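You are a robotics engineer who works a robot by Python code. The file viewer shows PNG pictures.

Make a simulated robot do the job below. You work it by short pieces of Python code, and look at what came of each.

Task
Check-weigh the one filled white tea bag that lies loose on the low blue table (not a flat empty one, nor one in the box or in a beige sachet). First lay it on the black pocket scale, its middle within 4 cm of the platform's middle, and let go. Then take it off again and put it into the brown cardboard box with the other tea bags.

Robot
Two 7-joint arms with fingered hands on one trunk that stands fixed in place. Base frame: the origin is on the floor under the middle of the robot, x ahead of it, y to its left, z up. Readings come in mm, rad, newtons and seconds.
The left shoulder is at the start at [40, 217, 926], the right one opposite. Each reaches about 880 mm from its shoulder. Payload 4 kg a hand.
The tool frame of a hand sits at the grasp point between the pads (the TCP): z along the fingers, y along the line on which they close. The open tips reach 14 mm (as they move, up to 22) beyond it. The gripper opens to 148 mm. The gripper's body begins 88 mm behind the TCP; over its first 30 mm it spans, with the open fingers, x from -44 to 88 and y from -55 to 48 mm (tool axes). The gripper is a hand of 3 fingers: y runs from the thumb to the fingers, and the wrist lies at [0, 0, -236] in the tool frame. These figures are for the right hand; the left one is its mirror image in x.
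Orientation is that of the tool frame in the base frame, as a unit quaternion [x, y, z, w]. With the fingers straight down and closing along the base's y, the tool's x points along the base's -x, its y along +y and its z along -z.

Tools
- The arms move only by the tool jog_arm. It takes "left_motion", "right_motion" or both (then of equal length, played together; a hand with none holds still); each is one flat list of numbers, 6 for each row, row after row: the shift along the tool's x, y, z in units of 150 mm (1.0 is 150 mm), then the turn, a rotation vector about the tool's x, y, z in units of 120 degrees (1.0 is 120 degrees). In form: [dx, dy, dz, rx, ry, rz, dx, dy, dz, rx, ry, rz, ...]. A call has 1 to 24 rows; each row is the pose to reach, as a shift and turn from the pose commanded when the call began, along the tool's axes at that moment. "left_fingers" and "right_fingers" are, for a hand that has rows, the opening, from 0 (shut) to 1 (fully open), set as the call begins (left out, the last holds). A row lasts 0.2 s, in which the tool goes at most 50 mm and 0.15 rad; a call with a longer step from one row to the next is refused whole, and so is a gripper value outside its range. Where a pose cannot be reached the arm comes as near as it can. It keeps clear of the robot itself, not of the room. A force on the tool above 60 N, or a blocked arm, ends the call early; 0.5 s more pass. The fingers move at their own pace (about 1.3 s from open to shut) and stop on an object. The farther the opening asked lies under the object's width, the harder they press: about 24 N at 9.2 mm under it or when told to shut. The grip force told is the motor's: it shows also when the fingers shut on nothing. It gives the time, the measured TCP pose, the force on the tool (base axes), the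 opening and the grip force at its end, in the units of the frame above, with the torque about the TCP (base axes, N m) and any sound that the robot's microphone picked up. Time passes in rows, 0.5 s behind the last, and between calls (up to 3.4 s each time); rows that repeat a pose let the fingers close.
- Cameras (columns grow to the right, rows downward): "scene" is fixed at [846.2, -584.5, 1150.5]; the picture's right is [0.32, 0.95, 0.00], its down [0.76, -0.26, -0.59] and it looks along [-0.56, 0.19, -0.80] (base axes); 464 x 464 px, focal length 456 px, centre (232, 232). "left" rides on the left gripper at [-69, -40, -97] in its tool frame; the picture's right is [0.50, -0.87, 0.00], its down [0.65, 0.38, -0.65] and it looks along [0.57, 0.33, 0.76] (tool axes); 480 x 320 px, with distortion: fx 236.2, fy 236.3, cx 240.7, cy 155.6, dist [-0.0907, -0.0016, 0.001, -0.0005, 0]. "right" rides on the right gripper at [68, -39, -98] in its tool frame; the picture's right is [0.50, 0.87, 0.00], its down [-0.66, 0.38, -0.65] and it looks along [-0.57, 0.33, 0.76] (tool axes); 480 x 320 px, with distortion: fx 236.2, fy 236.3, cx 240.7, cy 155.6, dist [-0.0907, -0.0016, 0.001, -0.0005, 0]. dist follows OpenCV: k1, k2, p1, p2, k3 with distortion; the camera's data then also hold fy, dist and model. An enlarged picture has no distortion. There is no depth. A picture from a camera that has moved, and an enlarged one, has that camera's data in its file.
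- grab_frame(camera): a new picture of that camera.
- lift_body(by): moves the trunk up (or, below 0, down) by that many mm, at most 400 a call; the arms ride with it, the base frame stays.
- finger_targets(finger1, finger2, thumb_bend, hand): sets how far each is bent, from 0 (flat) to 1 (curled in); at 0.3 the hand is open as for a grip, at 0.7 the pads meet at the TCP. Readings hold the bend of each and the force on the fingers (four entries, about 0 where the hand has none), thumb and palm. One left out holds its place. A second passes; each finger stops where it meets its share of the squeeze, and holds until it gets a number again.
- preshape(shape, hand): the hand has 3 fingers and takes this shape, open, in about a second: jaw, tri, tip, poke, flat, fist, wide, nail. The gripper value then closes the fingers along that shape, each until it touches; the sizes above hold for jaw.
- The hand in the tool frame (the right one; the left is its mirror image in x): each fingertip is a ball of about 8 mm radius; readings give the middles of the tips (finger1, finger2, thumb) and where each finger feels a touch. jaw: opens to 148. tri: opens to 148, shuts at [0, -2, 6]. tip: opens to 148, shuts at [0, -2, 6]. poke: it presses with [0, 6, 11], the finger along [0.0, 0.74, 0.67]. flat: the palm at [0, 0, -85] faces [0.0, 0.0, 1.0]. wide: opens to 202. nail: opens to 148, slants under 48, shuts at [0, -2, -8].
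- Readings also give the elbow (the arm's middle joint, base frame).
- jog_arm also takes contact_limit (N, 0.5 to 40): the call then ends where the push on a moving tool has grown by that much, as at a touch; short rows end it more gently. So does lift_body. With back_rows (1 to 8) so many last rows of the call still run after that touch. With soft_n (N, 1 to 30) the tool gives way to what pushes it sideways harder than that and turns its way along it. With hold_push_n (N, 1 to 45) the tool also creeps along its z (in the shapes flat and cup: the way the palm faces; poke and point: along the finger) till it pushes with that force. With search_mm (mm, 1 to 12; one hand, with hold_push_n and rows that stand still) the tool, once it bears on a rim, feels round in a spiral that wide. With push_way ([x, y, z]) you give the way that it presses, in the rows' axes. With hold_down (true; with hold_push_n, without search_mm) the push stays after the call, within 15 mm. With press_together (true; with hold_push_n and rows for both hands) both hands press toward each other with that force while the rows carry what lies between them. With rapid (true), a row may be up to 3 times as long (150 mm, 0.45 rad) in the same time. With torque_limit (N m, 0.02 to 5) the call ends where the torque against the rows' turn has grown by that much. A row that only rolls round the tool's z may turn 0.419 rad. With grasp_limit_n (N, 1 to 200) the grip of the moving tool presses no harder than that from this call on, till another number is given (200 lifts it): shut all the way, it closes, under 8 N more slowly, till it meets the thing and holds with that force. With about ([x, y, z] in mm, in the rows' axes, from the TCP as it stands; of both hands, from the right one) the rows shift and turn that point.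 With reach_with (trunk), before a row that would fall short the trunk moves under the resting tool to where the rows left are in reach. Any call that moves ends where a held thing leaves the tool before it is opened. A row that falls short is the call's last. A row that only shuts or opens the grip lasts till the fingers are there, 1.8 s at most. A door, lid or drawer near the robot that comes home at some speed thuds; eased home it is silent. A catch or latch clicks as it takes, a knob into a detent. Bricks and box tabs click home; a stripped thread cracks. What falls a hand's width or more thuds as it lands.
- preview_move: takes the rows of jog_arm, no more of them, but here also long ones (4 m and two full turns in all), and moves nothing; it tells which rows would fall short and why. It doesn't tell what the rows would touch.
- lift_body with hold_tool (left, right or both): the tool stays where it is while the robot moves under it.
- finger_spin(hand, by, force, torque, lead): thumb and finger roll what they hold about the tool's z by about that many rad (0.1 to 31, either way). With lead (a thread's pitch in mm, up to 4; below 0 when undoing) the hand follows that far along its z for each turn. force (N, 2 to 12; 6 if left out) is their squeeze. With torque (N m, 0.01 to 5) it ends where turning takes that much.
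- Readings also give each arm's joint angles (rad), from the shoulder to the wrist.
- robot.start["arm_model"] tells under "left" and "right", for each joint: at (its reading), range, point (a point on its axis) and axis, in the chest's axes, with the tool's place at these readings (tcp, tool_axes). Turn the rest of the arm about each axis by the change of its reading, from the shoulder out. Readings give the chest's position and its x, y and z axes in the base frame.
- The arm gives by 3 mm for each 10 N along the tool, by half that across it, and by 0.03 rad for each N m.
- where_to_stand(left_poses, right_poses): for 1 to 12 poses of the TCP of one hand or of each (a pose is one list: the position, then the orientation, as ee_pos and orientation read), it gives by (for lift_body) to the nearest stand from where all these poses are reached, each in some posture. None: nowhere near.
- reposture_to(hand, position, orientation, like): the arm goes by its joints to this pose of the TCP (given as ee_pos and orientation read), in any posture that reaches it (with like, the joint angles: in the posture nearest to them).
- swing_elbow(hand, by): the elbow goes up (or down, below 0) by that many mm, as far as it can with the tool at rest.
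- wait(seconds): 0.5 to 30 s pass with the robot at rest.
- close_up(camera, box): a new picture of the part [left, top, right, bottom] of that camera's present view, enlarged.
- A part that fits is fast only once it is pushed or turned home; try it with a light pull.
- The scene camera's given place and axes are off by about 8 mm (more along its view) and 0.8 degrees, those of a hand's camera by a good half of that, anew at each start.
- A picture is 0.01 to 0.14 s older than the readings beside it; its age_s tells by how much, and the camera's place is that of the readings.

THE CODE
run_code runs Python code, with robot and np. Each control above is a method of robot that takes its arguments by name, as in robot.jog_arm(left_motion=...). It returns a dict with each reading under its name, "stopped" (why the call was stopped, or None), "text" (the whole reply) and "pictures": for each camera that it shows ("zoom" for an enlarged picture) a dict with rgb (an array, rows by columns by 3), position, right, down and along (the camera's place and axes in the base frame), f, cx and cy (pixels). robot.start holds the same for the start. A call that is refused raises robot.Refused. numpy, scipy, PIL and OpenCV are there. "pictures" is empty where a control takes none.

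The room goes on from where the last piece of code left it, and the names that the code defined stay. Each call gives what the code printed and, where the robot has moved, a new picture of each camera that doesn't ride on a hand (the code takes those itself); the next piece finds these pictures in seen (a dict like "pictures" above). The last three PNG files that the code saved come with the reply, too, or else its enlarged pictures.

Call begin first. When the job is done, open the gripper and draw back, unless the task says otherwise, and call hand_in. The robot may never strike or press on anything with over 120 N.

Request:
begin()

```text
The code runs in /workdir/runs/start0.
time_s: 0.0
left_ee_pos: [307.4, -49.9, 645.3]
left_orientation: [0.0, 1.0, 0.001, 0.001]
left_ft_force: [-0.3, 0.4, -0.5]
left_moment: [0.04, -0.01, -0.01]
left_width: 148.1
left_grasp_force: 0.0
left_shape: jaw
left_bend: [0.3, 0.3, 0.3]
left_finger forces: [0.0, 0.0, 0.1, 0.1, 0.1, 0.1]
left_fingertips: [[-70.7, 41.5, 6.4], [71.4, 40.7, 6.0], [0.1, -82.0, 5.5]]
left_joint angles: [1.642, 0.052, -1.812, 2.08, 1.991, -1.581, -2.22]
left_elbow: [408.3, 206.5, 943.8]
right_ee_pos: [275.8, -357.0, 602.7]
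right_orientation: [0.0, 1.0, 0.0, 0.0]
right_ft_force: [0.2, 0.0, 0.4]
right_moment: [0.02, 0.02, -0.02]
right_width: 148.0
right_grasp_force: 0.0
right_shape: jaw
right_bend: [0.3, 0.3, 0.3]
right_finger forces: [0.0, 0.1, 0.1, 0.1, 0.0, 0.0]
right_fingertips: [[71.2, 40.6, 6.5], [-71.5, 40.5, 6.0], [1.3, -83.0, 5.8]]
right_joint angles: [0.628, 1.391, -0.916, 2.423, 1.84, -1.819, -0.01]
right_elbow: [109.2, -572.1, 863.5]
trunk travel left (down, up): [-97.0, 409.0]
chest position: [-7.4, -1.0, 927.5]
chest axes: [[1.0, -0.0004, 0.008], [0.0004, 1.0, 0.0014], [-0.008, -0.0014, 1.0]]
at 0 s; pictures: scene
```

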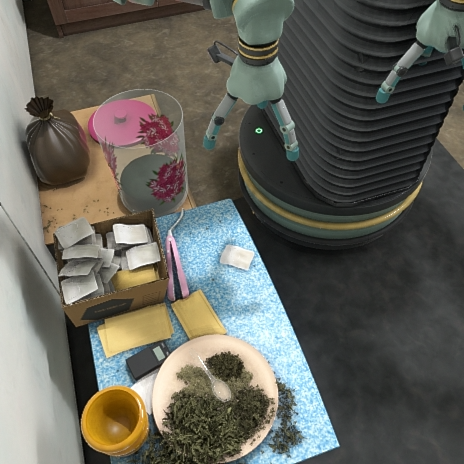

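```python
from PIL import Image
import cv2
print(robot.start.keys())
print(robot.start['pictures'].keys())
p=robot.start['pictures']['scene']
print({k:v for k,v in p.items() if k!='rgb'})
def save(p,name,s=1):
    im=Image.fromarray(np.asarray(p['rgb']).astype(np.uint8))
    if s!=1: im=im.resize((int(im.width*s),int(im.height*s)),Image.LANCZOS)
    im.save(name)
r=robot.close_up(camera='scene',box=[40,180,300,440])
print(r['text'])
z1=r['pictures']['zoom']; save(z1,'z1.png')
print(z1['rgb'].shape)
L=robot.grab_frame(camera='left')['pictures']['left']; save(L,'l.png',2)
R=robot.grab_frame(camera='right')['pictures']['right']; save(R,'r.png',2)
print({k:v for k,v in R.items() if k!='rgb'})
print(robot.start['arm_model'])
```

```text
dict_keys(['stopped', 'text', 'time_s', 'left_ee_pos', 'left_orientation', 'left_ft_force', 'left_moment', 'left_width', 'left_grasp_force', 'left_shape', 'left_bend', 'left_finger forces', 'left_fingertips', 'left_joint angles', 'left_elbow', 'right_ee_pos', 'right_orientation', 'right_ft_force', 'right_moment', 'right_width', 'right_grasp_force', 'right_shape', 'right_bend', 'right_finger forces', 'right_fingertips', 'right_joint angles', 'right_elbow', 'trunk travel left (down, up)', 'chest position', 'chest axes', 'pictures', 'arm_model'])
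dict_keys(['scene', 'right', 'left'])
{'position': array([ 846.2, -584.5, 1150.5]), 'right': array([0.3246, 0.9459, 0.    ]), 'down': array([ 0.7603, -0.2609, -0.5949]), 'along': array([-0.5627,  0.1931, -0.8038]), 'f': 456.2, 'cx': 232.0, 'cy': 232.0, 'age_s': 0.032}
1.78 times; it has an f, cx and cy of its own
(464, 464, 3)
{'position': array([ 207.8, -398.3,  699.6]), 'right': array([-0.4997,  0.8662, -0.0014]), 'down': array([0.6537, 0.3782, 0.6554]), 'along': array([ 0.5683,  0.3265, -0.7553]), 'f': 236.2, 'cx': 240.7, 'cy': 155.6, 'fy': 236.3, 'dist': array([-0.0907, -0.0016,  0.001 , -0.0005,  0.    ]), 'model': 'radial', 'age_s': 0.031}
{'left': {'at': [1.64235, 0.05271, -1.812, 2.07991, 1.99177, -1.58127, -2.22041], 'range': [[-1.15192, 2.96706], [-0.40143, 2.56563], [-2.56563, 2.56563], [0.03491, 2.51327], [-2.86234, 2.86234], [-2.86234, 2.86234], [-3.00197, 3.00197]], 'point': [[47.4, 147.7, -1.3], [47.4, 217.8, -1.4], [156.6, 223.6, 5.5], [413.4, 207.9, 14.6], [402.5, 117.5, -8.0], [321.7, -47.3, -52.4], [320.8, -47.4, -107.4]], 'axis': [[0.0, -1.0, 0.0014], [-0.0634, 0.0014, 0.998], [-0.9966, -0.0527, -0.0633], [0.049, 0.2372, -0.9702], [0.428, 0.8727, 0.235], [-0.5165, 0.6898, 0.5073], [0.015, 0.001, 0.9999]], 'slides': [False, False, False, False, False, False, False], 'tcp': [318.1, -47.6, -288.1], 'tool_axes': [[-0.9999, -0.0004, 0.015], [-0.0004, 1.0, -0.001], [-0.015, -0.001, -0.9999]]}, 'right': {'at': [0.62849, 1.39068, -0.91595, 2.42287, 1.83993, -1.81811, -0.01065], 'range': [[-1.15192, 2.96706], [-0.40143, 2.56563], [-2.56563, 2.56563], [0.03491, 2.51327], [-2.86234, 2.86234], [-2.86234, 2.86234], [-3.00197, 3.00197]], 'point': [[47.4, -145.2, -1.0], [47.4, -215.3, -0.9], [58.9, -323.1, -16.7], [114.0, -570.4, -62.0], [186.1, -512.6, -78.0], [289.4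, -355.1, -92.4], [288.6, -355.2, -147.4]], 'axis': [[0.0, -1.0, 0.0014], [-0.8136, -0.0008, -0.5814], [0.1041, -0.984, -0.1444], [0.2969, -0.1078, 0.9488], [0.5466, 0.8339, -0.0763], [0.8586, -0.0099, -0.5125], [-0.0143, -0.0023, -0.9999]], 'slides': [False, False, False, False, False, False, False], 'tcp': [286.0, -355.6, -328.1], 'tool_axes': [[-0.9999, -0.0006, 0.0143], [-0.0006, 1.0, -0.0023], [-0.0143, -0.0023, -0.9999]]}}
at 0 s; pictures: z1.png, l.png, r.png
```

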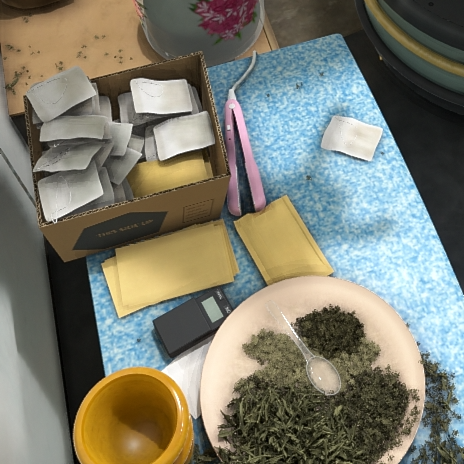

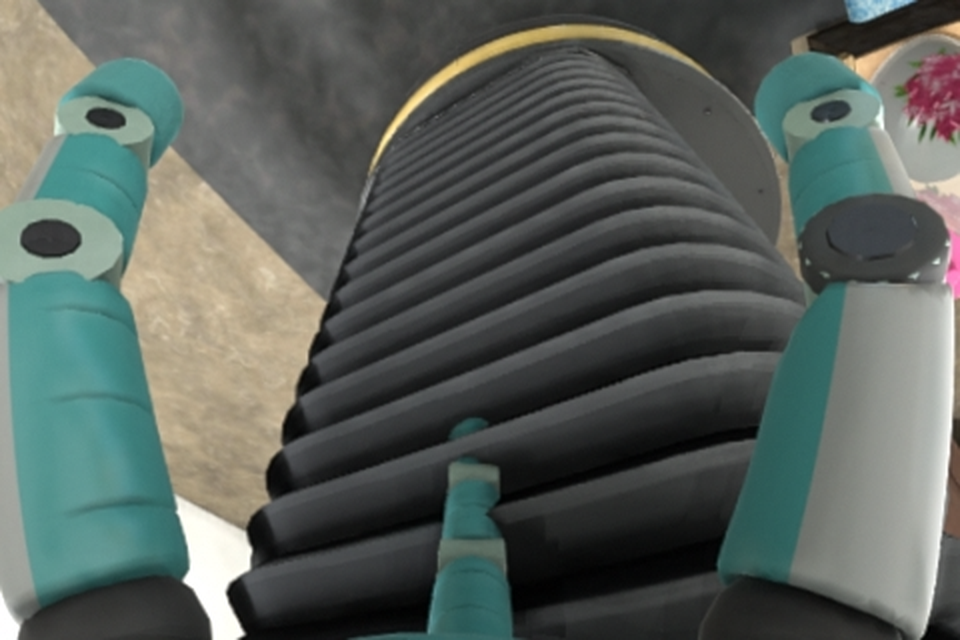

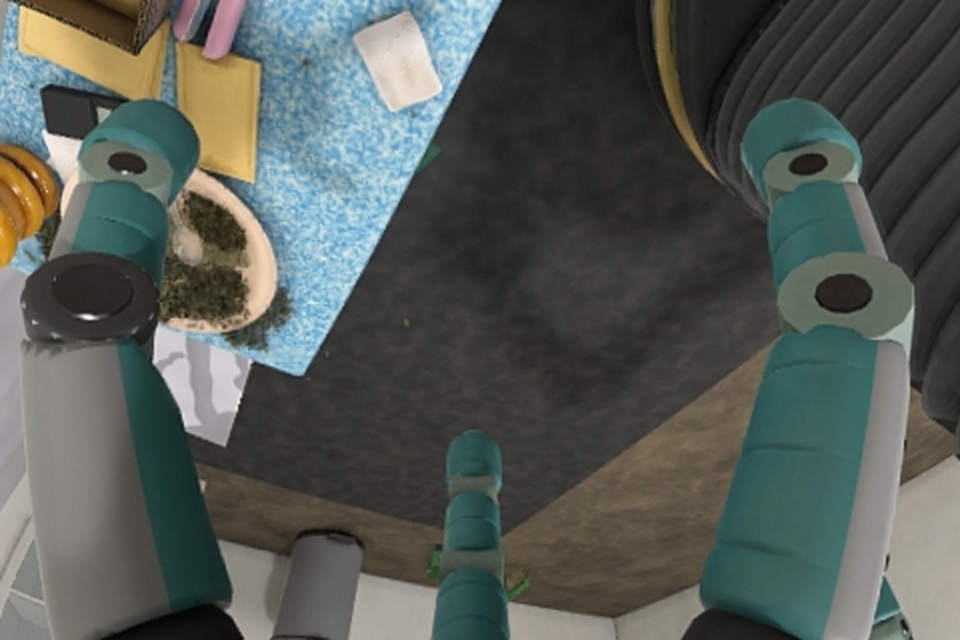

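```python
from scipy.spatial.transform import Rotation as Rot
def ray(p,u,v):
    if 'dist' in p and p['dist'] is not None:
        K=np.array([[p['f'],0,p['cx']],[0,p.get('fy',p['f']),p['cy']],[0,0,1.]])
        x,y=cv2.undistortPoints(np.array([[[u,v]]],float),K,np.array(p['dist'],float))[0,0]
    else:
        x=(u-p['cx'])/p['f']; y=(v-p['cy'])/p['f']
    d=np.array(p['along'])+x*np.array(p['right'])+y*np.array(p['down'])
    return np.array(p['position'],float), d/np.linalg.norm(d)
def onz(p,u,v,z):
    o,d=ray(p,u,v); return o+d*(z-o[2])/d[2]
def tri(*obs):
    A=np.zeros((3,3));b=np.zeros(3);rs=[]
    for p,u,v in obs:
        o,d=ray(p,u,v);M=np.eye(3)-np.outer(d,d);A+=M;b+=M@o;rs.append((o,M))
    X=np.linalg.solve(A,b)
    return X.round(1),[round(float(np.linalg.norm(M@(X-o))),1) for o,M in rs]
def proj(p,X):
    d=np.array(X,float)-p['position']
    x=d@p['right']/(d@p['along']); y=d@p['down']/(d@p['along'])
    if 'dist' in p and p['dist'] is not None:
        k1,k2,p1,p2,k3=p['dist']; r2=x*x+y*y; f=1+k1*r2+k2*r2*r2
        x,y=x*f+2*p1*x*y+p2*(r2+2*x*x), y*f+p1*(r2+2*y*y)+2*p2*x*y
    return np.array([p['cx']+p['f']*x,p['cy']+p.get('fy',p['f'])*y])
S0=p;R0=R
print('bag',tri((S0,237,257),(R0,199,31)))
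print('table corner',tri((S0,339,446),(R0,151.5,188)))
print('sachet',tri((z1,333,271),(R0,127,91)))
z2=robot.close_up(camera='scene',box=[198,218,276,296])['pictures']['zoom']; save(z2,'z2.png',2)
z3=robot.close_up(camera='scene',box=[105,320,205,420])['pictures']['zoom']; save(z3,'z3.png',2)
z4=robot.close_up(camera='scene',box=[45,195,195,345])['pictures']['zoom']; save(z4,'z4.png',2)
```

```text
bag (array([ 319. , -402.2,  302.4]), [9.8, 9.8])
table corner (array([ 741.6, -360.2,  286.2]), [8.9, 8.9])
sachet (array([ 479.2, -479.2,  300. ]), [8.8, 8.8])
at 0 s; pictures: z2.png, z3.png, z4.png
```

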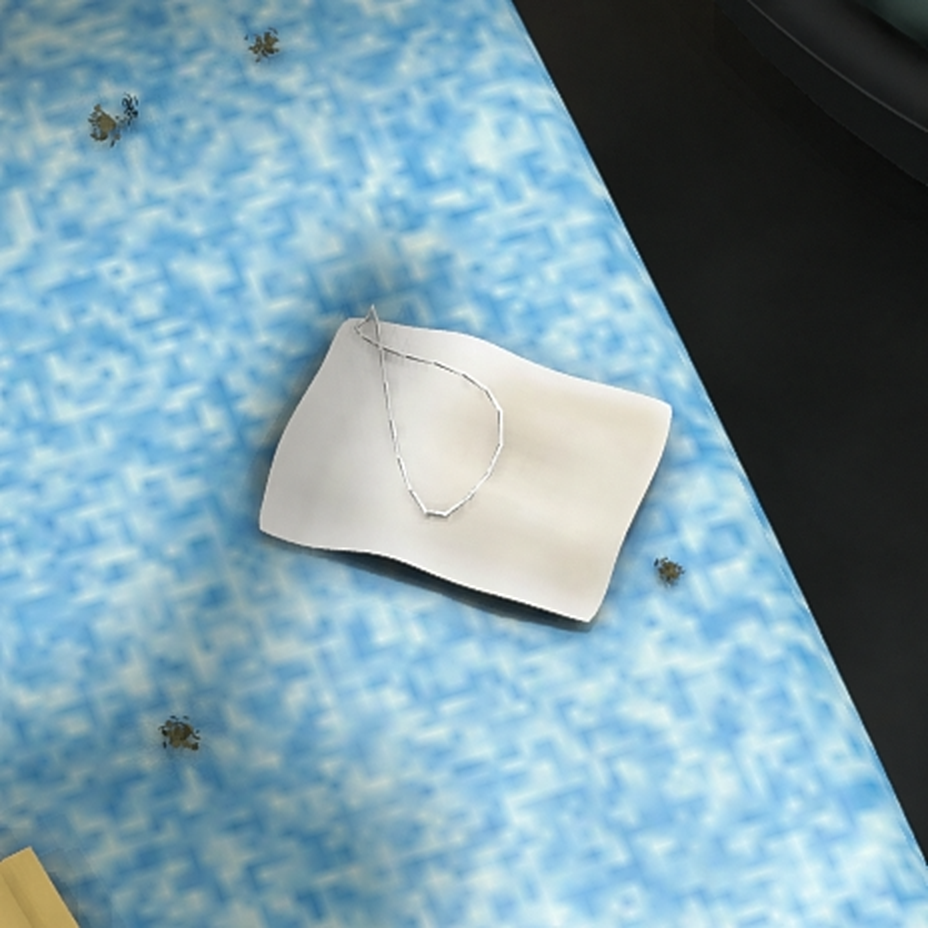

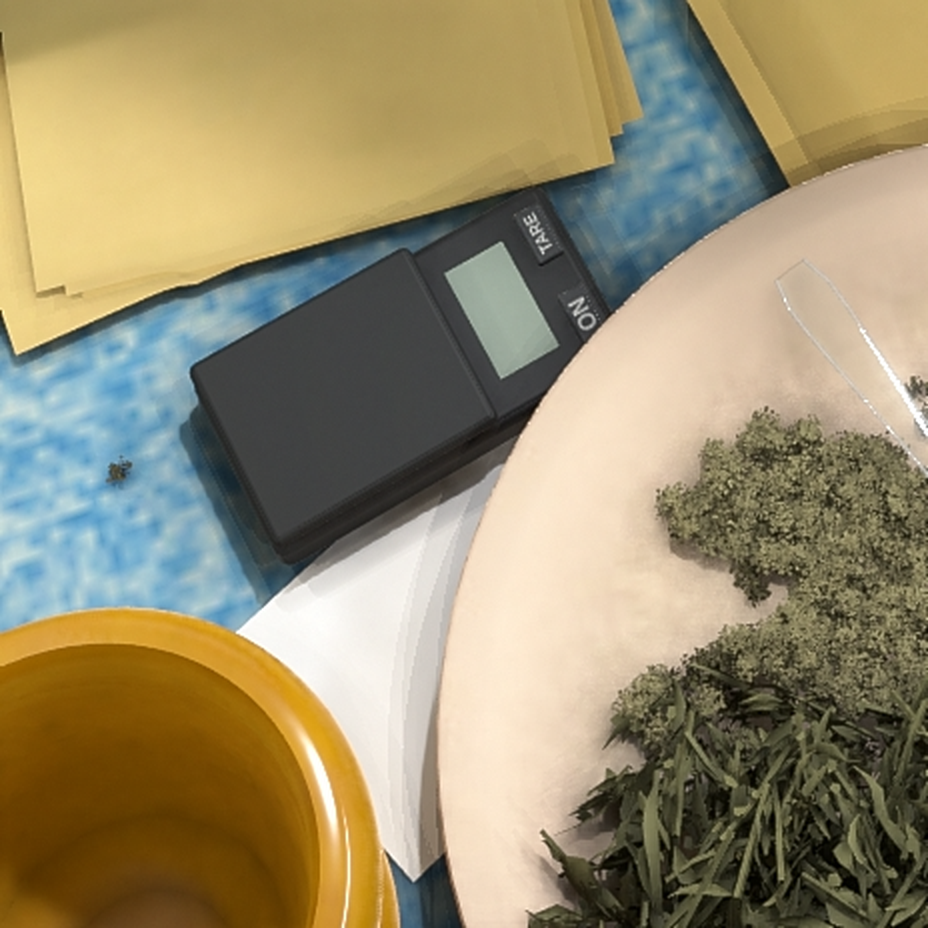

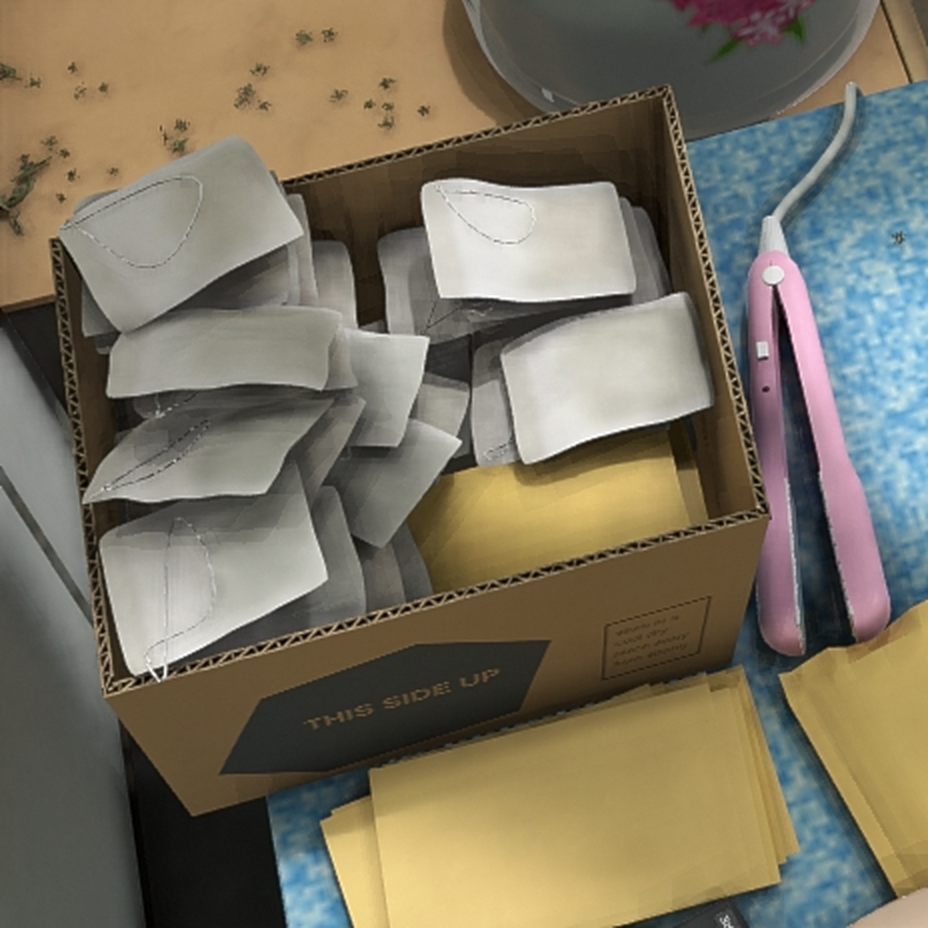

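```python
for z in (290,305):
    print(z,'bag',[onz(z2,u/2,v/2,z).round(0) for u,v in [(345,320),(671,404),(591,622),(259,527)]])
    print('plat',[onz(z3,u/2,v/2,z+15).round(0) for u,v in [(191,368),(408,249),(496,418),(278,545)]])
    print('box bottom',[onz(z4,u/2,v/2,z).round(0) for u,v in [(193,815),(735,668)]])
for z in (380,400,420,440):
    print('box top',[onz(z4,u/2,v/2,z).round(0) for u,v in [(53,240),(668,87),(768,514),(106,692)]])
print('cup',onz(S0,115,420,380),onz(S0,115,420,420))
print('plate',onz(S0,215,398,320))
print('jar',onz(S0,138,120,520),onz(S0,152,185,290))
print(robot.where_to_stand(right_poses=[[319,-402,300,0,1,0,0],[490,-640,315,0,1,0,0],[320,-620,420,0,1,0,0]]))
```

```text
290 bag [array([ 275., -401.,  290.]), array([ 314., -348.,  290.]), array([ 355., -379.,  290.]), array([ 315., -431.,  290.])]
plat [array([ 475., -672.,  305.]), array([ 465., -624.,  305.]), array([ 506., -615.,  305.]), array([ 517., -663.,  305.])]
box bottom [array([ 368., -755.,  290.]), array([ 373., -574.,  290.])]
305 bag [array([ 285., -404.,  305.]), array([ 323., -352.,  305.]), array([ 363., -383.,  305.]), array([ 324., -434.,  305.])]
plat [array([ 482., -671.,  320.]), array([ 471., -623.,  320.]), array([ 512., -615.,  320.]), array([ 523., -661.,  320.])]
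box bottom [array([ 376., -752.,  305.]), array([ 381., -574.,  305.])]
box top [array([ 190., -755.,  380.]), array([ 192., -542.,  380.]), array([ 373., -552.,  380.]), array([ 369., -757.,  380.])]
box top [array([ 207., -750.,  400.]), array([ 209., -543.,  400.]), array([ 385., -553.,  400.]), array([ 381., -753.,  400.])]
box top [array([ 224., -746.,  420.]), array([ 226., -545.,  420.]), array([ 397., -554.,  420.]), array([ 393., -748.,  420.])]
box top [array([ 241., -741.,  440.]), array([ 243., -546.,  440.]), array([ 410., -555.,  440.]), array([ 406., -744.,  440.])]
cup [ 601.87095989 -699.82875739  380.        ] [ 614.55514108 -693.84154092  420.        ]
plate [ 603.51266508 -533.28590923  320.        ]
jar [  63.77182993 -524.82886831  520.        ] [  37.33869916 -521.79783588  290.        ]
{'stopped': None, 'text': 'by: None', 'by': None, 'pictures': {}}
at 0 s; pictures: scene
```

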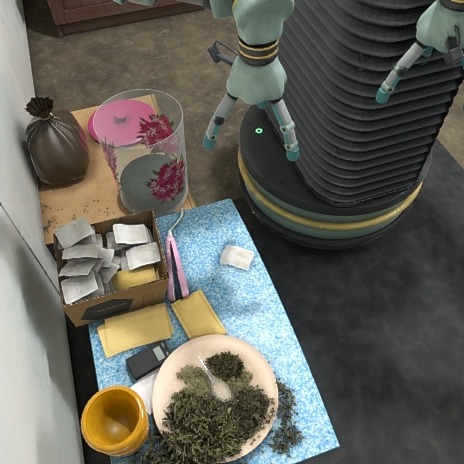

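```python
last=robot.start
def st(r):
    global last
    last=r
    print('stop',r['stopped'],'| pos',r['right_ee_pos'],'q',r['right_orientation'],'F',r['right_ft_force'],'w',r['right_width'],'g',r['right_grasp_force'],'tips',r['right_fingertips'],'ff',r['right_finger forces'])
    return r
for shape in ['tip','nail','jaw']:
    r=robot.preshape(shape=shape,hand='right'); print(shape); st(r)
    for o in (0.6,0.45,0.3,0.15):
        r=robot.jog_arm(right_motion=[0]*6,right_fingers=o)
        print(o,r['right_width'],r['right_bend'],r['right_fingertips'])
print(r['text'])
```

```text
tip
stop None | pos [275.9, -356.8, 602.8] q [0.0, 1.0, 0.001, 0.001] F [0.4, 0.3, 0.2] w 148.0 g 0.1 tips [[71.2, 40.6, 6.5], [-71.5, 40.5, 6.0], [1.3, -83.0, 5.8]] ff [0.0, 0.0, 0.1, 0.1, 0.0, 0.1]
0.6 89.3 [0.46, 0.46, 0.46] [[44.7, 25.6, 6.6], [-45.0, 25.5, 6.0], [0.4, -53.1, 5.6]]
0.45 66.3 [0.53, 0.53, 0.52] [[35.1, 19.6, 4.9], [-35.0, 19.8, 4.9], [-0.1, -40.6, 5.9]]
0.3 45.8 [0.58, 0.58, 0.58] [[25.8, 14.7, 4.8], [-26.0, 15.0, 4.8], [-0.5, -29.7, 6.5]]
0.15 21.2 [0.65, 0.65, 0.64] [[14.9, 8.9, 6.1], [-15.8, 8.8, 5.9], [-0.2, -17.8, 5.8]]
nail
stop None | pos [277.2, -356.2, 603.2] q [0.0, 1.0, 0.001, 0.001] F [0.1, -0.3, -0.3] w 141.3 g 0.0 tips [[69.7, 40.5, 7.2], [-69.6, 40.4, 7.0], [-1.1, -81.4, 7.5]] ff [0.0, 0.0, 0.0, 0.0, 0.0, 0.1]
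0.6 89.2 [0.46, 0.46, 0.46] [[44.4, 25.9, 5.6], [-45.1, 26.3, 5.9], [-0.2, -53.4, 6.7]]
0.45 67.8 [0.55, 0.55, 0.5] [[31.9, 17.8, 2.7], [-32.5, 17.6, 2.9], [0.3, -39.5, 2.7]]
0.3 46.6 [0.62, 0.62, 0.51] [[26.7, 15.1, -7.6], [-25.7, 14.5, -7.9], [0.1, -29.8, -8.3]]
0.15 21.3 [0.7, 0.7, 0.58] [[14.7, 9.8, -8.9], [-15.0, 9.1, -9.1], [-0.1, -19.7, -7.4]]
jaw
stop None | pos [277.2, -356.2, 603.2] q [0.0, 1.0, 0.001, 0.001] F [0.3, 0.0, -0.6] w 140.8 g 0.1 tips [[69.0, 40.4, 5.6], [-69.4, 40.0, 6.0], [0.5, -79.4, 5.7]] ff [0.1, 0.0, 0.0, 0.1, 0.1, 0.0]
0.6 88.7 [0.46, 0.46, 0.46] [[45.4, 25.7, 5.8], [-44.4, 26.6, 6.5], [-0.3, -52.7, 5.8]]
0.45 64.8 [0.52, 0.52, 0.52] [[35.2, 20.3, 6.3], [-35.6, 19.9, 6.0], [0.2, -41.3, 6.5]]
0.3 44.3 [0.58, 0.58, 0.58] [[25.6, 15.1, 6.9], [-25.8, 14.9, 5.6], [0.1, -29.9, 5.6]]
0.15 21.5 [0.67, 0.67, 0.64] [[13.5, 7.8, 4.2], [-13.6, 8.1, 4.0], [0.2, -16.9, 4.9]]
time_s: 20.9
left_ee_pos: [307.8, -49.8, 645.4]
left_orientation: [0.0, 1.0, 0.002, 0.001]
left_ft_force: [-0.2, -0.3, 0.3]
left_mean force: [-0.09, -0.04, 0.19]
left_moment: [0.01, 0.0, 0.04]
left_width: 148.1
left_grasp_force: 0.1
left_shape: jaw
left_bend: [0.3, 0.3, 0.3]
left_finger forces: [0.1, 0.1, 0.0, 0.0, 0.0, 0.1]
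left_fingertips: [[-70.7, 41.5, 6.4], [71.4, 40.7, 6.0], [0.1, -82.0, 5.5]]
left_joint angles: [1.642, 0.052, -1.812, 2.079, 1.991, -1.581, -2.22]
left_elbow: [406.7, 204.6, 947.6]
right_ee_pos: [277.2, -356.2, 603.2]
right_orientation: [0.0, 1.0, 0.001, 0.001]
right_ft_force: [0.1, -0.3, -1.5]
right_mean force: [-0.17, 0.07, -0.2]
right_moment: [-0.01, -0.01, 0.03]
right_width: 21.5
right_grasp_force: 0.1
right_shape: jaw
right_bend: [0.67, 0.67, 0.64]
right_finger forces: [0.0, 0.0, 0.2, 0.1, 0.0, 0.0]
right_fingertips: [[13.5, 7.8, 4.2], [-13.6, 8.1, 4.0], [0.2, -16.9, 4.9]]
right_joint angles: [0.63, 1.388, -0.915, 2.421, 1.841, -1.82, -0.01]
right_elbow: [108.6, -570.9, 865.5]
right joints allow a turn about the tool's z of: [2.967, -2.967]
trunk travel left (down, up): [-97.0, 409.0]
chest position: [-7.2, -1.0, 927.5]
chest axes: [[1.0, 0.0, 0.008], [0.0, 1.0, 0.0014], [-0.008, -0.0014, 1.0]]
at 21 s; pictures: scene
```

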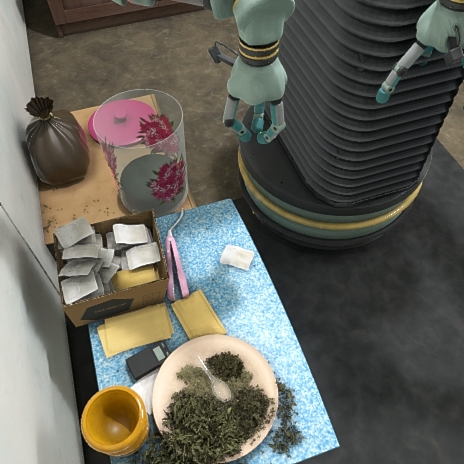

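```python
def pose(r=None):
    r=r or last
    return np.array(r['right_ee_pos'],float),Rot.from_quat(r['right_orientation'])
RD=Rot.from_quat([0,1,0,0])
def ori(yaw=0,tilt=0,taz=0):
    # yaw about base z (deg); wrist leans by tilt (deg) toward azimuth taz
    a=np.radians(taz); ax=np.array([-np.sin(a),np.cos(a),0])
    return Rot.from_rotvec(ax*np.radians(tilt))*Rot.from_euler('z',yaw,degrees=True)*RD
def rows_to(P,Rt,P0,R0,step=30,astep=0.11,hold=0):
    dp=R0.inv().apply(np.array(P,float)-P0); dr=(R0.inv()*Rt).as_rotvec()
    n=int(max(1,np.ceil(np.linalg.norm(dp)/step),np.ceil(np.linalg.norm(dr)/astep)))
    rows=[np.r_[dp*k/n/150,dr*k/n/np.radians(120)] for k in range(1,n+1)]
    rows+= [rows[-1]]*hold
    return rows
def go(P,Rt=None,step=30,astep=0.11,hold=1,quiet=False,**kw):
    global last
    P0,R0_=pose()
    if Rt is None: Rt=R0_
    rows=rows_to(P,Rt,P0,R0_,step,astep,hold)
    if len(rows)>24:
        mid=(P0+np.array(P))/2; Rm=R0_*Rot.from_rotvec((R0_.inv()*Rt).as_rotvec()/2)
        r=go(mid,Rm,step,astep,0,True,**kw)
        if r['stopped']: return st(r)
        kw.pop('right_fingers',None)
        return go(P,Rt,step,astep,hold,quiet,**kw)
    r=robot.jog_arm(right_motion=[float(x) for x in np.concatenate(rows)],**kw)
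    last=r
    if not quiet: st(r)
    return r
def prev(P,Rt):
    P0,R0_=pose()
    rows=rows_to(P,Rt,P0,R0_,45,0.14)
    return robot.preview_move(right_motion=[float(x) for x in np.concatenate(rows[:24])])['text']
def grab(cam='right',name=None,s=2):
    q=robot.grab_frame(camera=cam)['pictures'][cam]
    if name: save(q,name,s)
    return q
def zoom(cam,box,name=None,s=2):
    q=robot.close_up(camera=cam,box=[int(b) for b in box])['pictures']['zoom']
    if name: save(q,name,s)
    return q
last=r
st(robot.jog_arm(right_motion=[0]*6,right_fingers=1.0))
r=st(robot.lift_body(by=-97)); print(r['trunk travel left (down, up)'],r['chest position'],r['right_elbow'])
print(prev([319,-400,420],ori(-37)))
for t in (8,10,12,15,20):
    print(t,[robot.where_to_stand(right_poses=[[493,-642,318]+list(ori(y,t,137).as_quat())])['by'] for y in (-120,-90,-45,0,45,90,135,180)])
```

```text
stop None | pos [277.2, -356.2, 603.2] q [0.0, 1.0, 0.001, 0.001] F [1.1, -0.2, -0.9] w 147.7 g 0.1 tips [[70.6, 40.4, 5.5], [-71.3, 40.3, 6.0], [-0.2, -83.0, 6.5]] ff [0.0, 0.0, 0.0, 0.1, 0.0, 0.1]
stop None | pos [277.6, -356.9, 523.7] q [0.0, 1.0, 0.001, 0.001] F [-0.2, -0.9, -0.2] w 147.7 g 0.1 tips [[70.6, 40.4, 5.5], [-71.3, 40.3, 6.0], [-0.2, -83.0, 6.5]] ff [0.0, 0.0, 0.1, 0.0, 0.0, 0.0]
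[-18.0, 488.0] [-8.1, -0.2, 850.3] [107.2, -571.8, 786.3]
every row is in reach
right fingertips at the last pose, as now bent (base frame): [[286.0, -324.0, 415.0], [400.0, -410.0, 415.0], [269.0, -466.0, 415.0]]
8 [None, None, None, None, None, None, None, None]
10 [None, None, None, None, None, None, None, None]
12 [None, None, None, None, None, None, None, None]
15 [None, None, None, None, None, None, None, None]
20 [None, None, None, None, None, None, None, None]
at 24 s; pictures: scene
```

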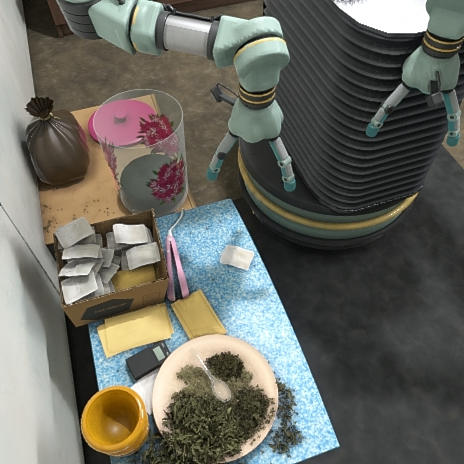

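```python
print(r['text'][:300])
r=st(robot.lift_body(by=-18)); print(r['text'][:200]); print(r['trunk travel left (down, up)'],r['chest position'],r['right_elbow'])
for t in (20,25,30,35,40):
    print(t,[robot.where_to_stand(right_poses=[[493,-642,318]+[float(x) for x in ori(y,t,137).as_quat()]])['by'] for y in (-90,-45,0,45,135)])
print(robot.where_to_stand(right_poses=[[319,-400,300]+[float(x) for x in ori(-37).as_quat()]]))
for t in (10,15,20,25):
    print(t,prev([493,-642,318],ori(-37,t,137)))
```

```text
time_s: 24.1
left_ee_pos: [307.7, -49.3, 567.3]
left_orientation: [0.0, 1.0, 0.001, 0.002]
left_ft_force: [0.1, 0.2, 0.2]
left_moment: [-0.03, 0.01, 0.01]
left_width: 148.1
left_grasp_force: 0.1
left_shape: jaw
left_bend: [0.3, 0.3, 0.3]
left_finger forces: [0.0, 0.0, 0.0, 0.0, 0.1, 0.0]
left_finger
stop None | pos [277.7, -356.0, 517.5] q [0.0, 1.0, 0.001, 0.0] F [-0.2, 0.3, 0.0] w 147.7 g 0.0 tips [[70.6, 40.4, 5.5], [-71.3, 40.3, 6.0], [-0.2, -83.0, 6.5]] ff [0.0, 0.0, 0.0, 0.0, 0.1, 0.0]
time_s: 24.9
left_ee_pos: [309.1, -49.1, 559.9]
left_orientation: [0.0, 1.0, 0.002, 0.001]
left_ft_force: [-0.9, 0.3, 0.0]
left_moment: [-0.04, 0.02, 0.03]
left_width: 148.1
left_grasp_force: 0.1
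left
[-10.0, 496.0] [-5.3, -2.5, 842.5] [108.8, -569.1, 779.9]
20 [None, None, None, None, None]
25 [0.0, 0.0, 0.0, 0.0, 0.0]
30 [0.0, 0.0, 0.0, 0.0, 0.0]
35 [0.0, 0.0, 0.0, 0.0, 0.0]
40 [0.0, 0.0, 0.0, 0.0, 0.0]
{'stopped': None, 'text': 'by: 0.0', 'by': 0.0, 'pictures': {}}
10 right hand would fall short: row 10 (row 10: the arm is stretched; short by 4.0 mm and 0.0 rad; no clear posture reaches the last pose from here; it does with the tool turned by [-0.314, -0.419, 0.017] rad about the base axes; with reach_with the robot looks for a place from which the rows are in reach)
right fingertips at the last pose, as now bent (base frame): [[462.0, -569.0, 299.0], [574.0, -653.0, 324.0], [444.0, -710.0, 314.0]]
15 every row is in reach
right fingertips at the last pose, as now bent (base frame): [[464.0, -570.0, 293.0], [574.0, -652.0, 330.0], [444.0, -710.0, 315.0]]
20 every row is in reach
right fingertips at the last pose, as now bent (base frame): [[466.0, -572.0, 287.0], [573.0, -651.0, 335.0], [444.0, -710.0, 316.0]]
25 every row is in reach
right fingertips at the last pose, as now bent (base frame): [[468.0, -574.0, 281.0], [572.0, -650.0, 341.0], [444.0, -710.0, 317.0]]
at 25 s; pictures: scene
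```

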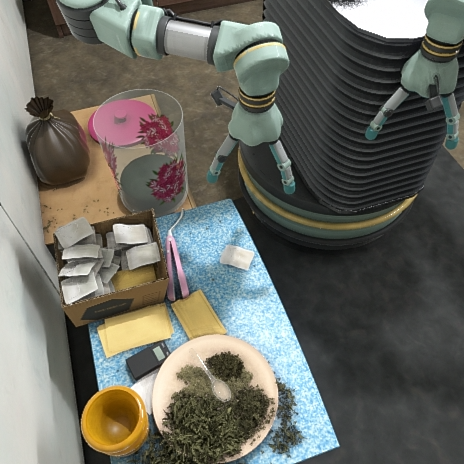

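```python
V=[]
V.append(grab())
go([319,-400,420],ori(-37))
A=grab('right','a.png'); V.append(A)
u,v=proj(A,[319,-395,298]); print(u,v)
Az=zoom('right',[u-70,max(0,v-70),u+70,max(0,v-70)+140],'az.png')
print(last['right_joint angles'],last['right_elbow'],last['chest position'])
```

```text
stop None | pos [319.0, -400.7, 420.2] q [0.316, 0.949, -0.002, -0.001] F [0.4, 0.5, -0.2] w 147.7 g 0.1 tips [[70.6, 40.4, 5.5], [-71.3, 40.3, 6.0], [-0.2, -83.0, 6.5]] ff [0.0, 0.1, 0.0, 0.0, 0.0, 0.0]
247.92423684728732 64.24498872114567
[0.476, 1.285, -0.955, 2.068, 1.583, -1.574, 0.288] [116.5, -562.3, 736.2] [-5.3, -2.5, 842.6]
at 27 s; pictures: scene, a.png, az.png
```

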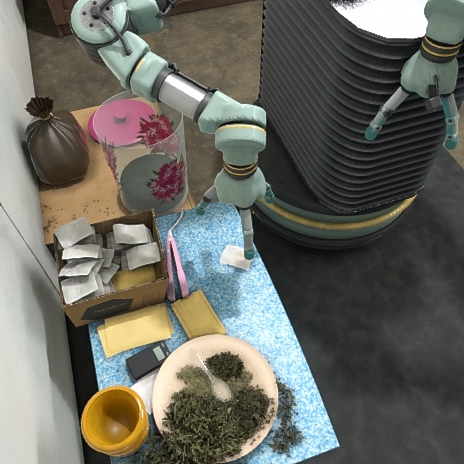

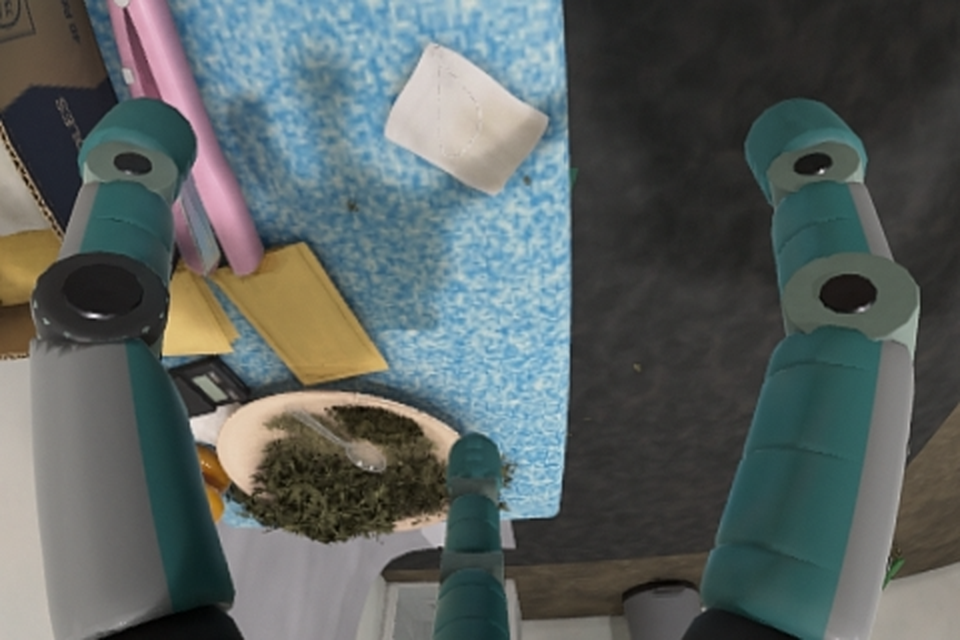

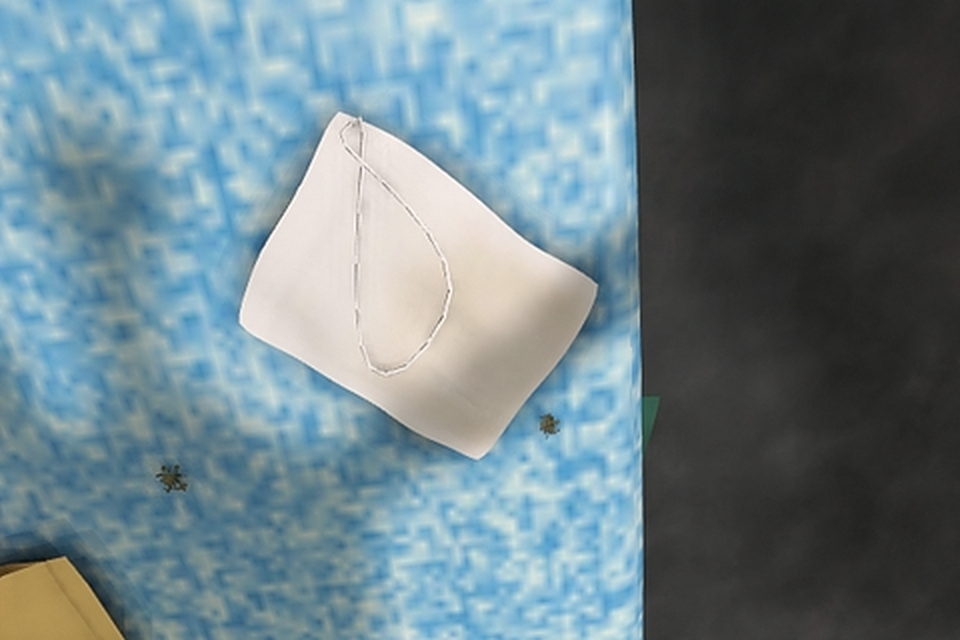

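```python
go([319,-400,420],ori(-127))
B=grab('right','b.png'); V.append(B)
u,v=proj(B,[319,-400,298]); print(u,v)
Bz=zoom('right',[u-70,max(0,v-70),u+70,max(0,v-70)+140],'bz.png')
print(last['right_joint angles'],last['right_elbow'],last['chest position'])
```

```text
stop None | pos [318.0, -398.8, 420.2] q [0.895, 0.446, 0.005, 0.001] F [-0.5, 0.0, 0.7] w 147.7 g 0.0 tips [[70.6, 40.4, 5.5], [-71.3, 40.3, 6.0], [-0.2, -83.0, 6.5]] ff [0.0, 0.0, 0.0, 0.1, 0.0, 0.0]
239.7221105804245 65.81736996802432
[0.469, 1.293, -0.956, 2.075, 1.567, -1.548, 1.857] [112.5, -561.1, 740.6] [-5.3, -2.5, 842.5]
at 30 s; pictures: scene, b.png, bz.png
```

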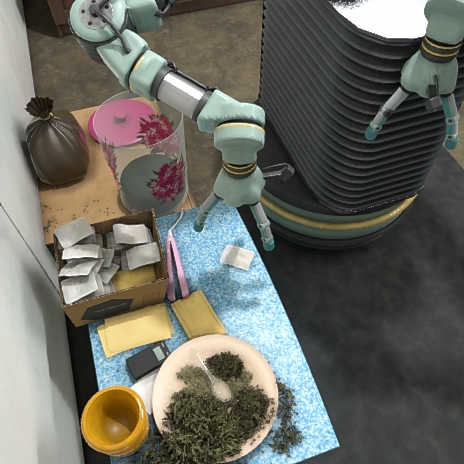

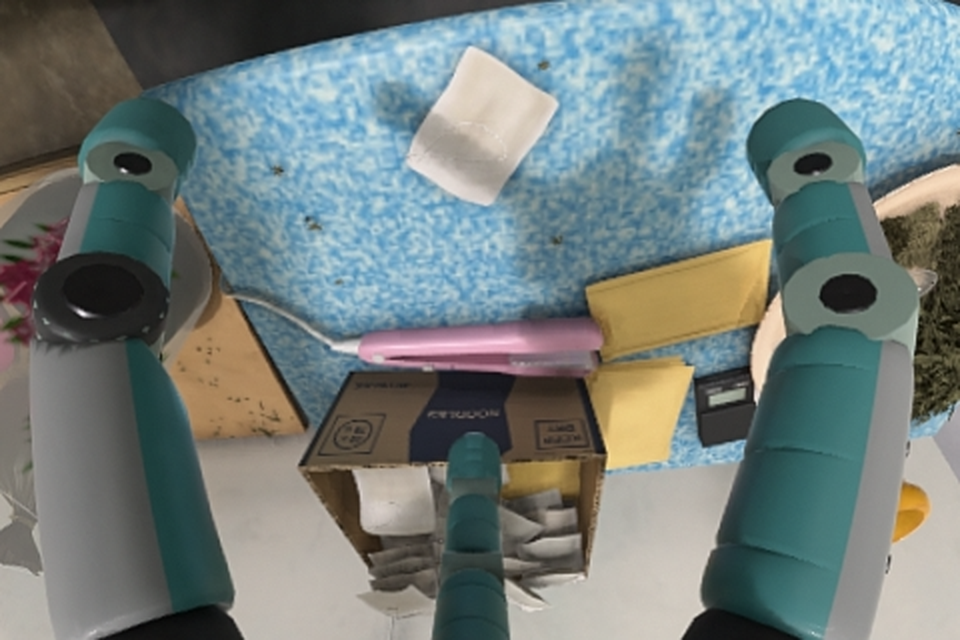

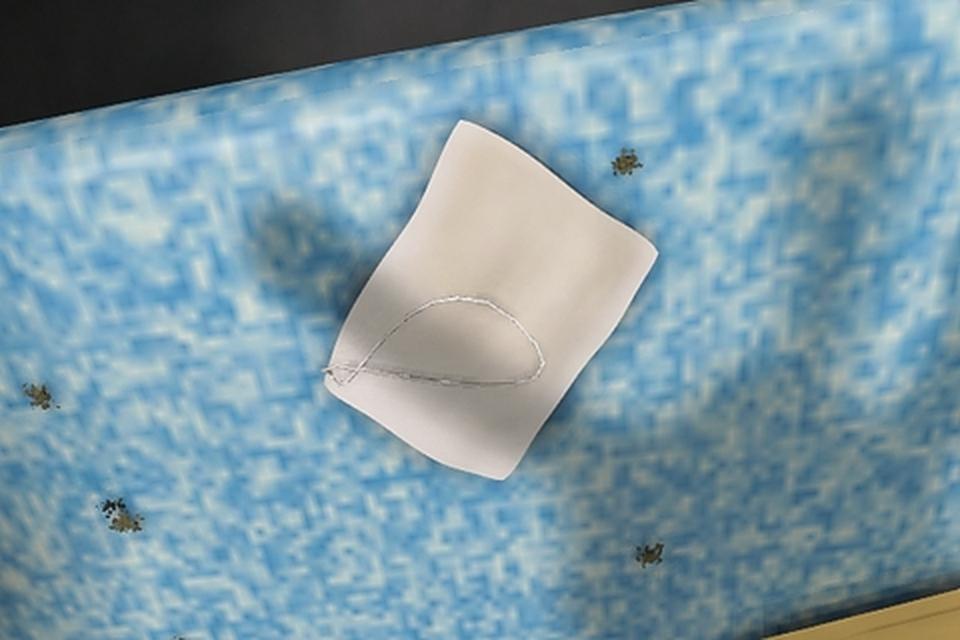

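```python
h=lambda q,u,v:(q,u/2,v/2)
for n,a,b in [('c0',(338,112),(328,389)),('c1',(598,285),(461,120)),('c2',(480,460),(659,251)),('c3',(239,322),(503,480)),('cr1',(549,425),(625,162)),('cr2',(171,478),(650,554))]:
    print(n,tri(h(Az,*a),h(Bz,*b)))
go([380,-480,480],ori(-100))
go([470,-590,470],ori(-80,10,137))
C=grab('right','c.png'); V.append(C)
u,v=proj(C,[495,-635,305]); print(u,v)
Cz=zoom('right',[u-70,max(0,v-70),u+70,max(0,v-70)+140],'cz.png')
print(last['right_joint angles'],last['right_elbow'],last['chest position'])
```

```text
c0 (array([ 280.5, -418.9,  283.5]), [1.5, 1.5])
c1 (array([ 320.2, -367.2,  284.2]), [2.1, 2.1])
c2 (array([ 359.7, -397.7,  283.5]), [2.1, 2.1])
c3 (array([ 319.4, -449.5,  282. ]), [2.0, 2.0])
cr1 (array([ 353.2, -379.7,  281.7]), [2.3, 2.3])
cr2 (array([ 356.6, -477.3,  281. ]), [2.0, 2.0])
stop None | pos [380.7, -480.8, 479.1] q [0.767, 0.642, -0.003, -0.001] F [0.3, -0.2, -0.3] w 147.7 g 0.0 tips [[70.6, 40.4, 5.5], [-71.3, 40.3, 6.0], [-0.2, -83.0, 6.5]] ff [0.1, 0.0, 0.1, 0.1, 0.1, 0.0]
stop None | pos [472.3, -589.8, 471.5] q [0.64, 0.764, -0.004, 0.086] F [0.2, 0.1, 0.2] w 147.7 g 0.1 tips [[70.6, 40.4, 5.5], [-71.3, 40.3, 6.0], [-0.2, -83.0, 6.5]] ff [0.1, 0.0, 0.0, 0.1, 0.1, 0.0]
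225.81634826379025 68.91732491949827
[0.737, 1.145, -0.775, 1.297, 1.642, -1.651, 0.368] [170.6, -541.3, 732.9] [-5.0, -2.6, 842.6]
at 33 s; pictures: scene, c.png, cz.png
```

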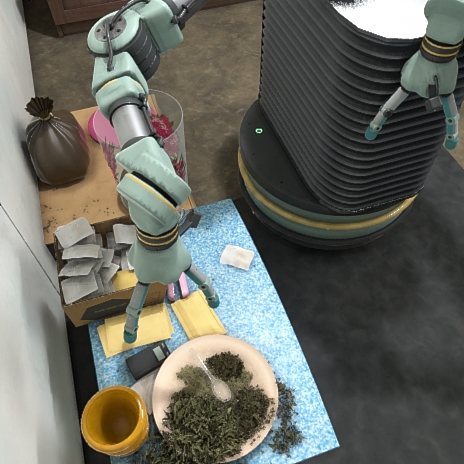

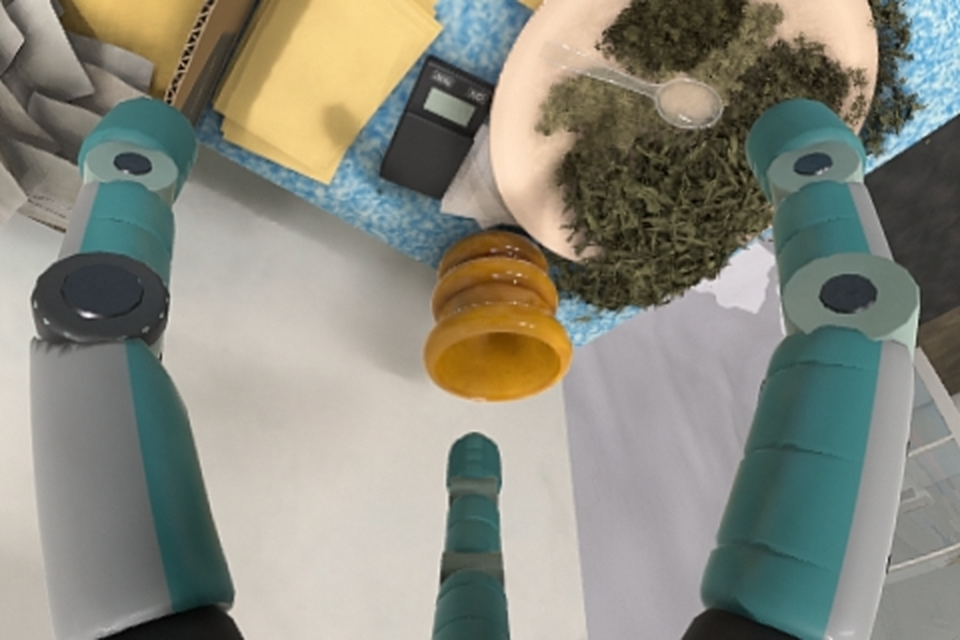

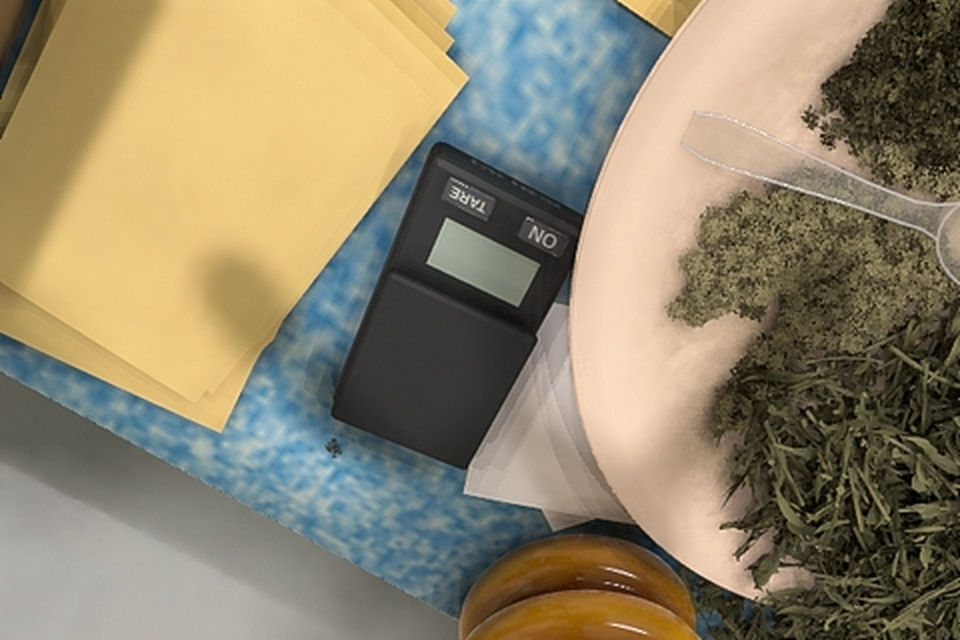

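```python
go([490,-620,460],ori(-150,10,137))
D=grab('right'); V.append(D)
u,v=proj(D,[490,-650,295]); print(u,v)
Dz=zoom('right',[u-80,max(0,v-80),u+80,max(0,v-80)+160],'dz.png')
go([500,-630,470],ori(-20,12,137))
E=grab('right','e.png'); V.append(E)
u,v=proj(E,[490,-650,295]); print(u,v)
Ez=zoom('right',[u-80,max(0,v-80),u+80,max(0,v-80)+160],'ez.png')
print(last['right_joint angles'],last['right_elbow'],last['chest position'])
```

```text
stop None | pos [488.0, -619.1, 458.2] q [0.962, 0.258, 0.048, 0.075] F [-0.2, 0.4, 0.7] w 147.7 g 0.1 tips [[70.6, 40.4, 5.5], [-71.3, 40.3, 6.0], [-0.2, -83.0, 6.5]] ff [0.0, 0.0, 0.0, 0.0, 0.0, 0.1]
230.37113354406142 69.15371216623274
stop None | pos [499.0, -630.0, 469.4] q [0.175, 0.979, -0.058, 0.088] F [-0.6, 0.5, 0.3] w 147.7 g 0.1 tips [[70.6, 40.4, 5.5], [-71.3, 40.3, 6.0], [-0.2, -83.0, 6.5]] ff [0.0, 0.0, 0.1, 0.1, 0.1, 0.0]
252.0283630016981 17.99774696334825
[0.82, 1.054, -0.742, 1.033, 1.56, -1.614, -0.876] [202.3, -524.1, 723.8] [-4.9, -2.7, 842.6]
at 42 s; pictures: scene, dz.png, e.png, ez.png
```

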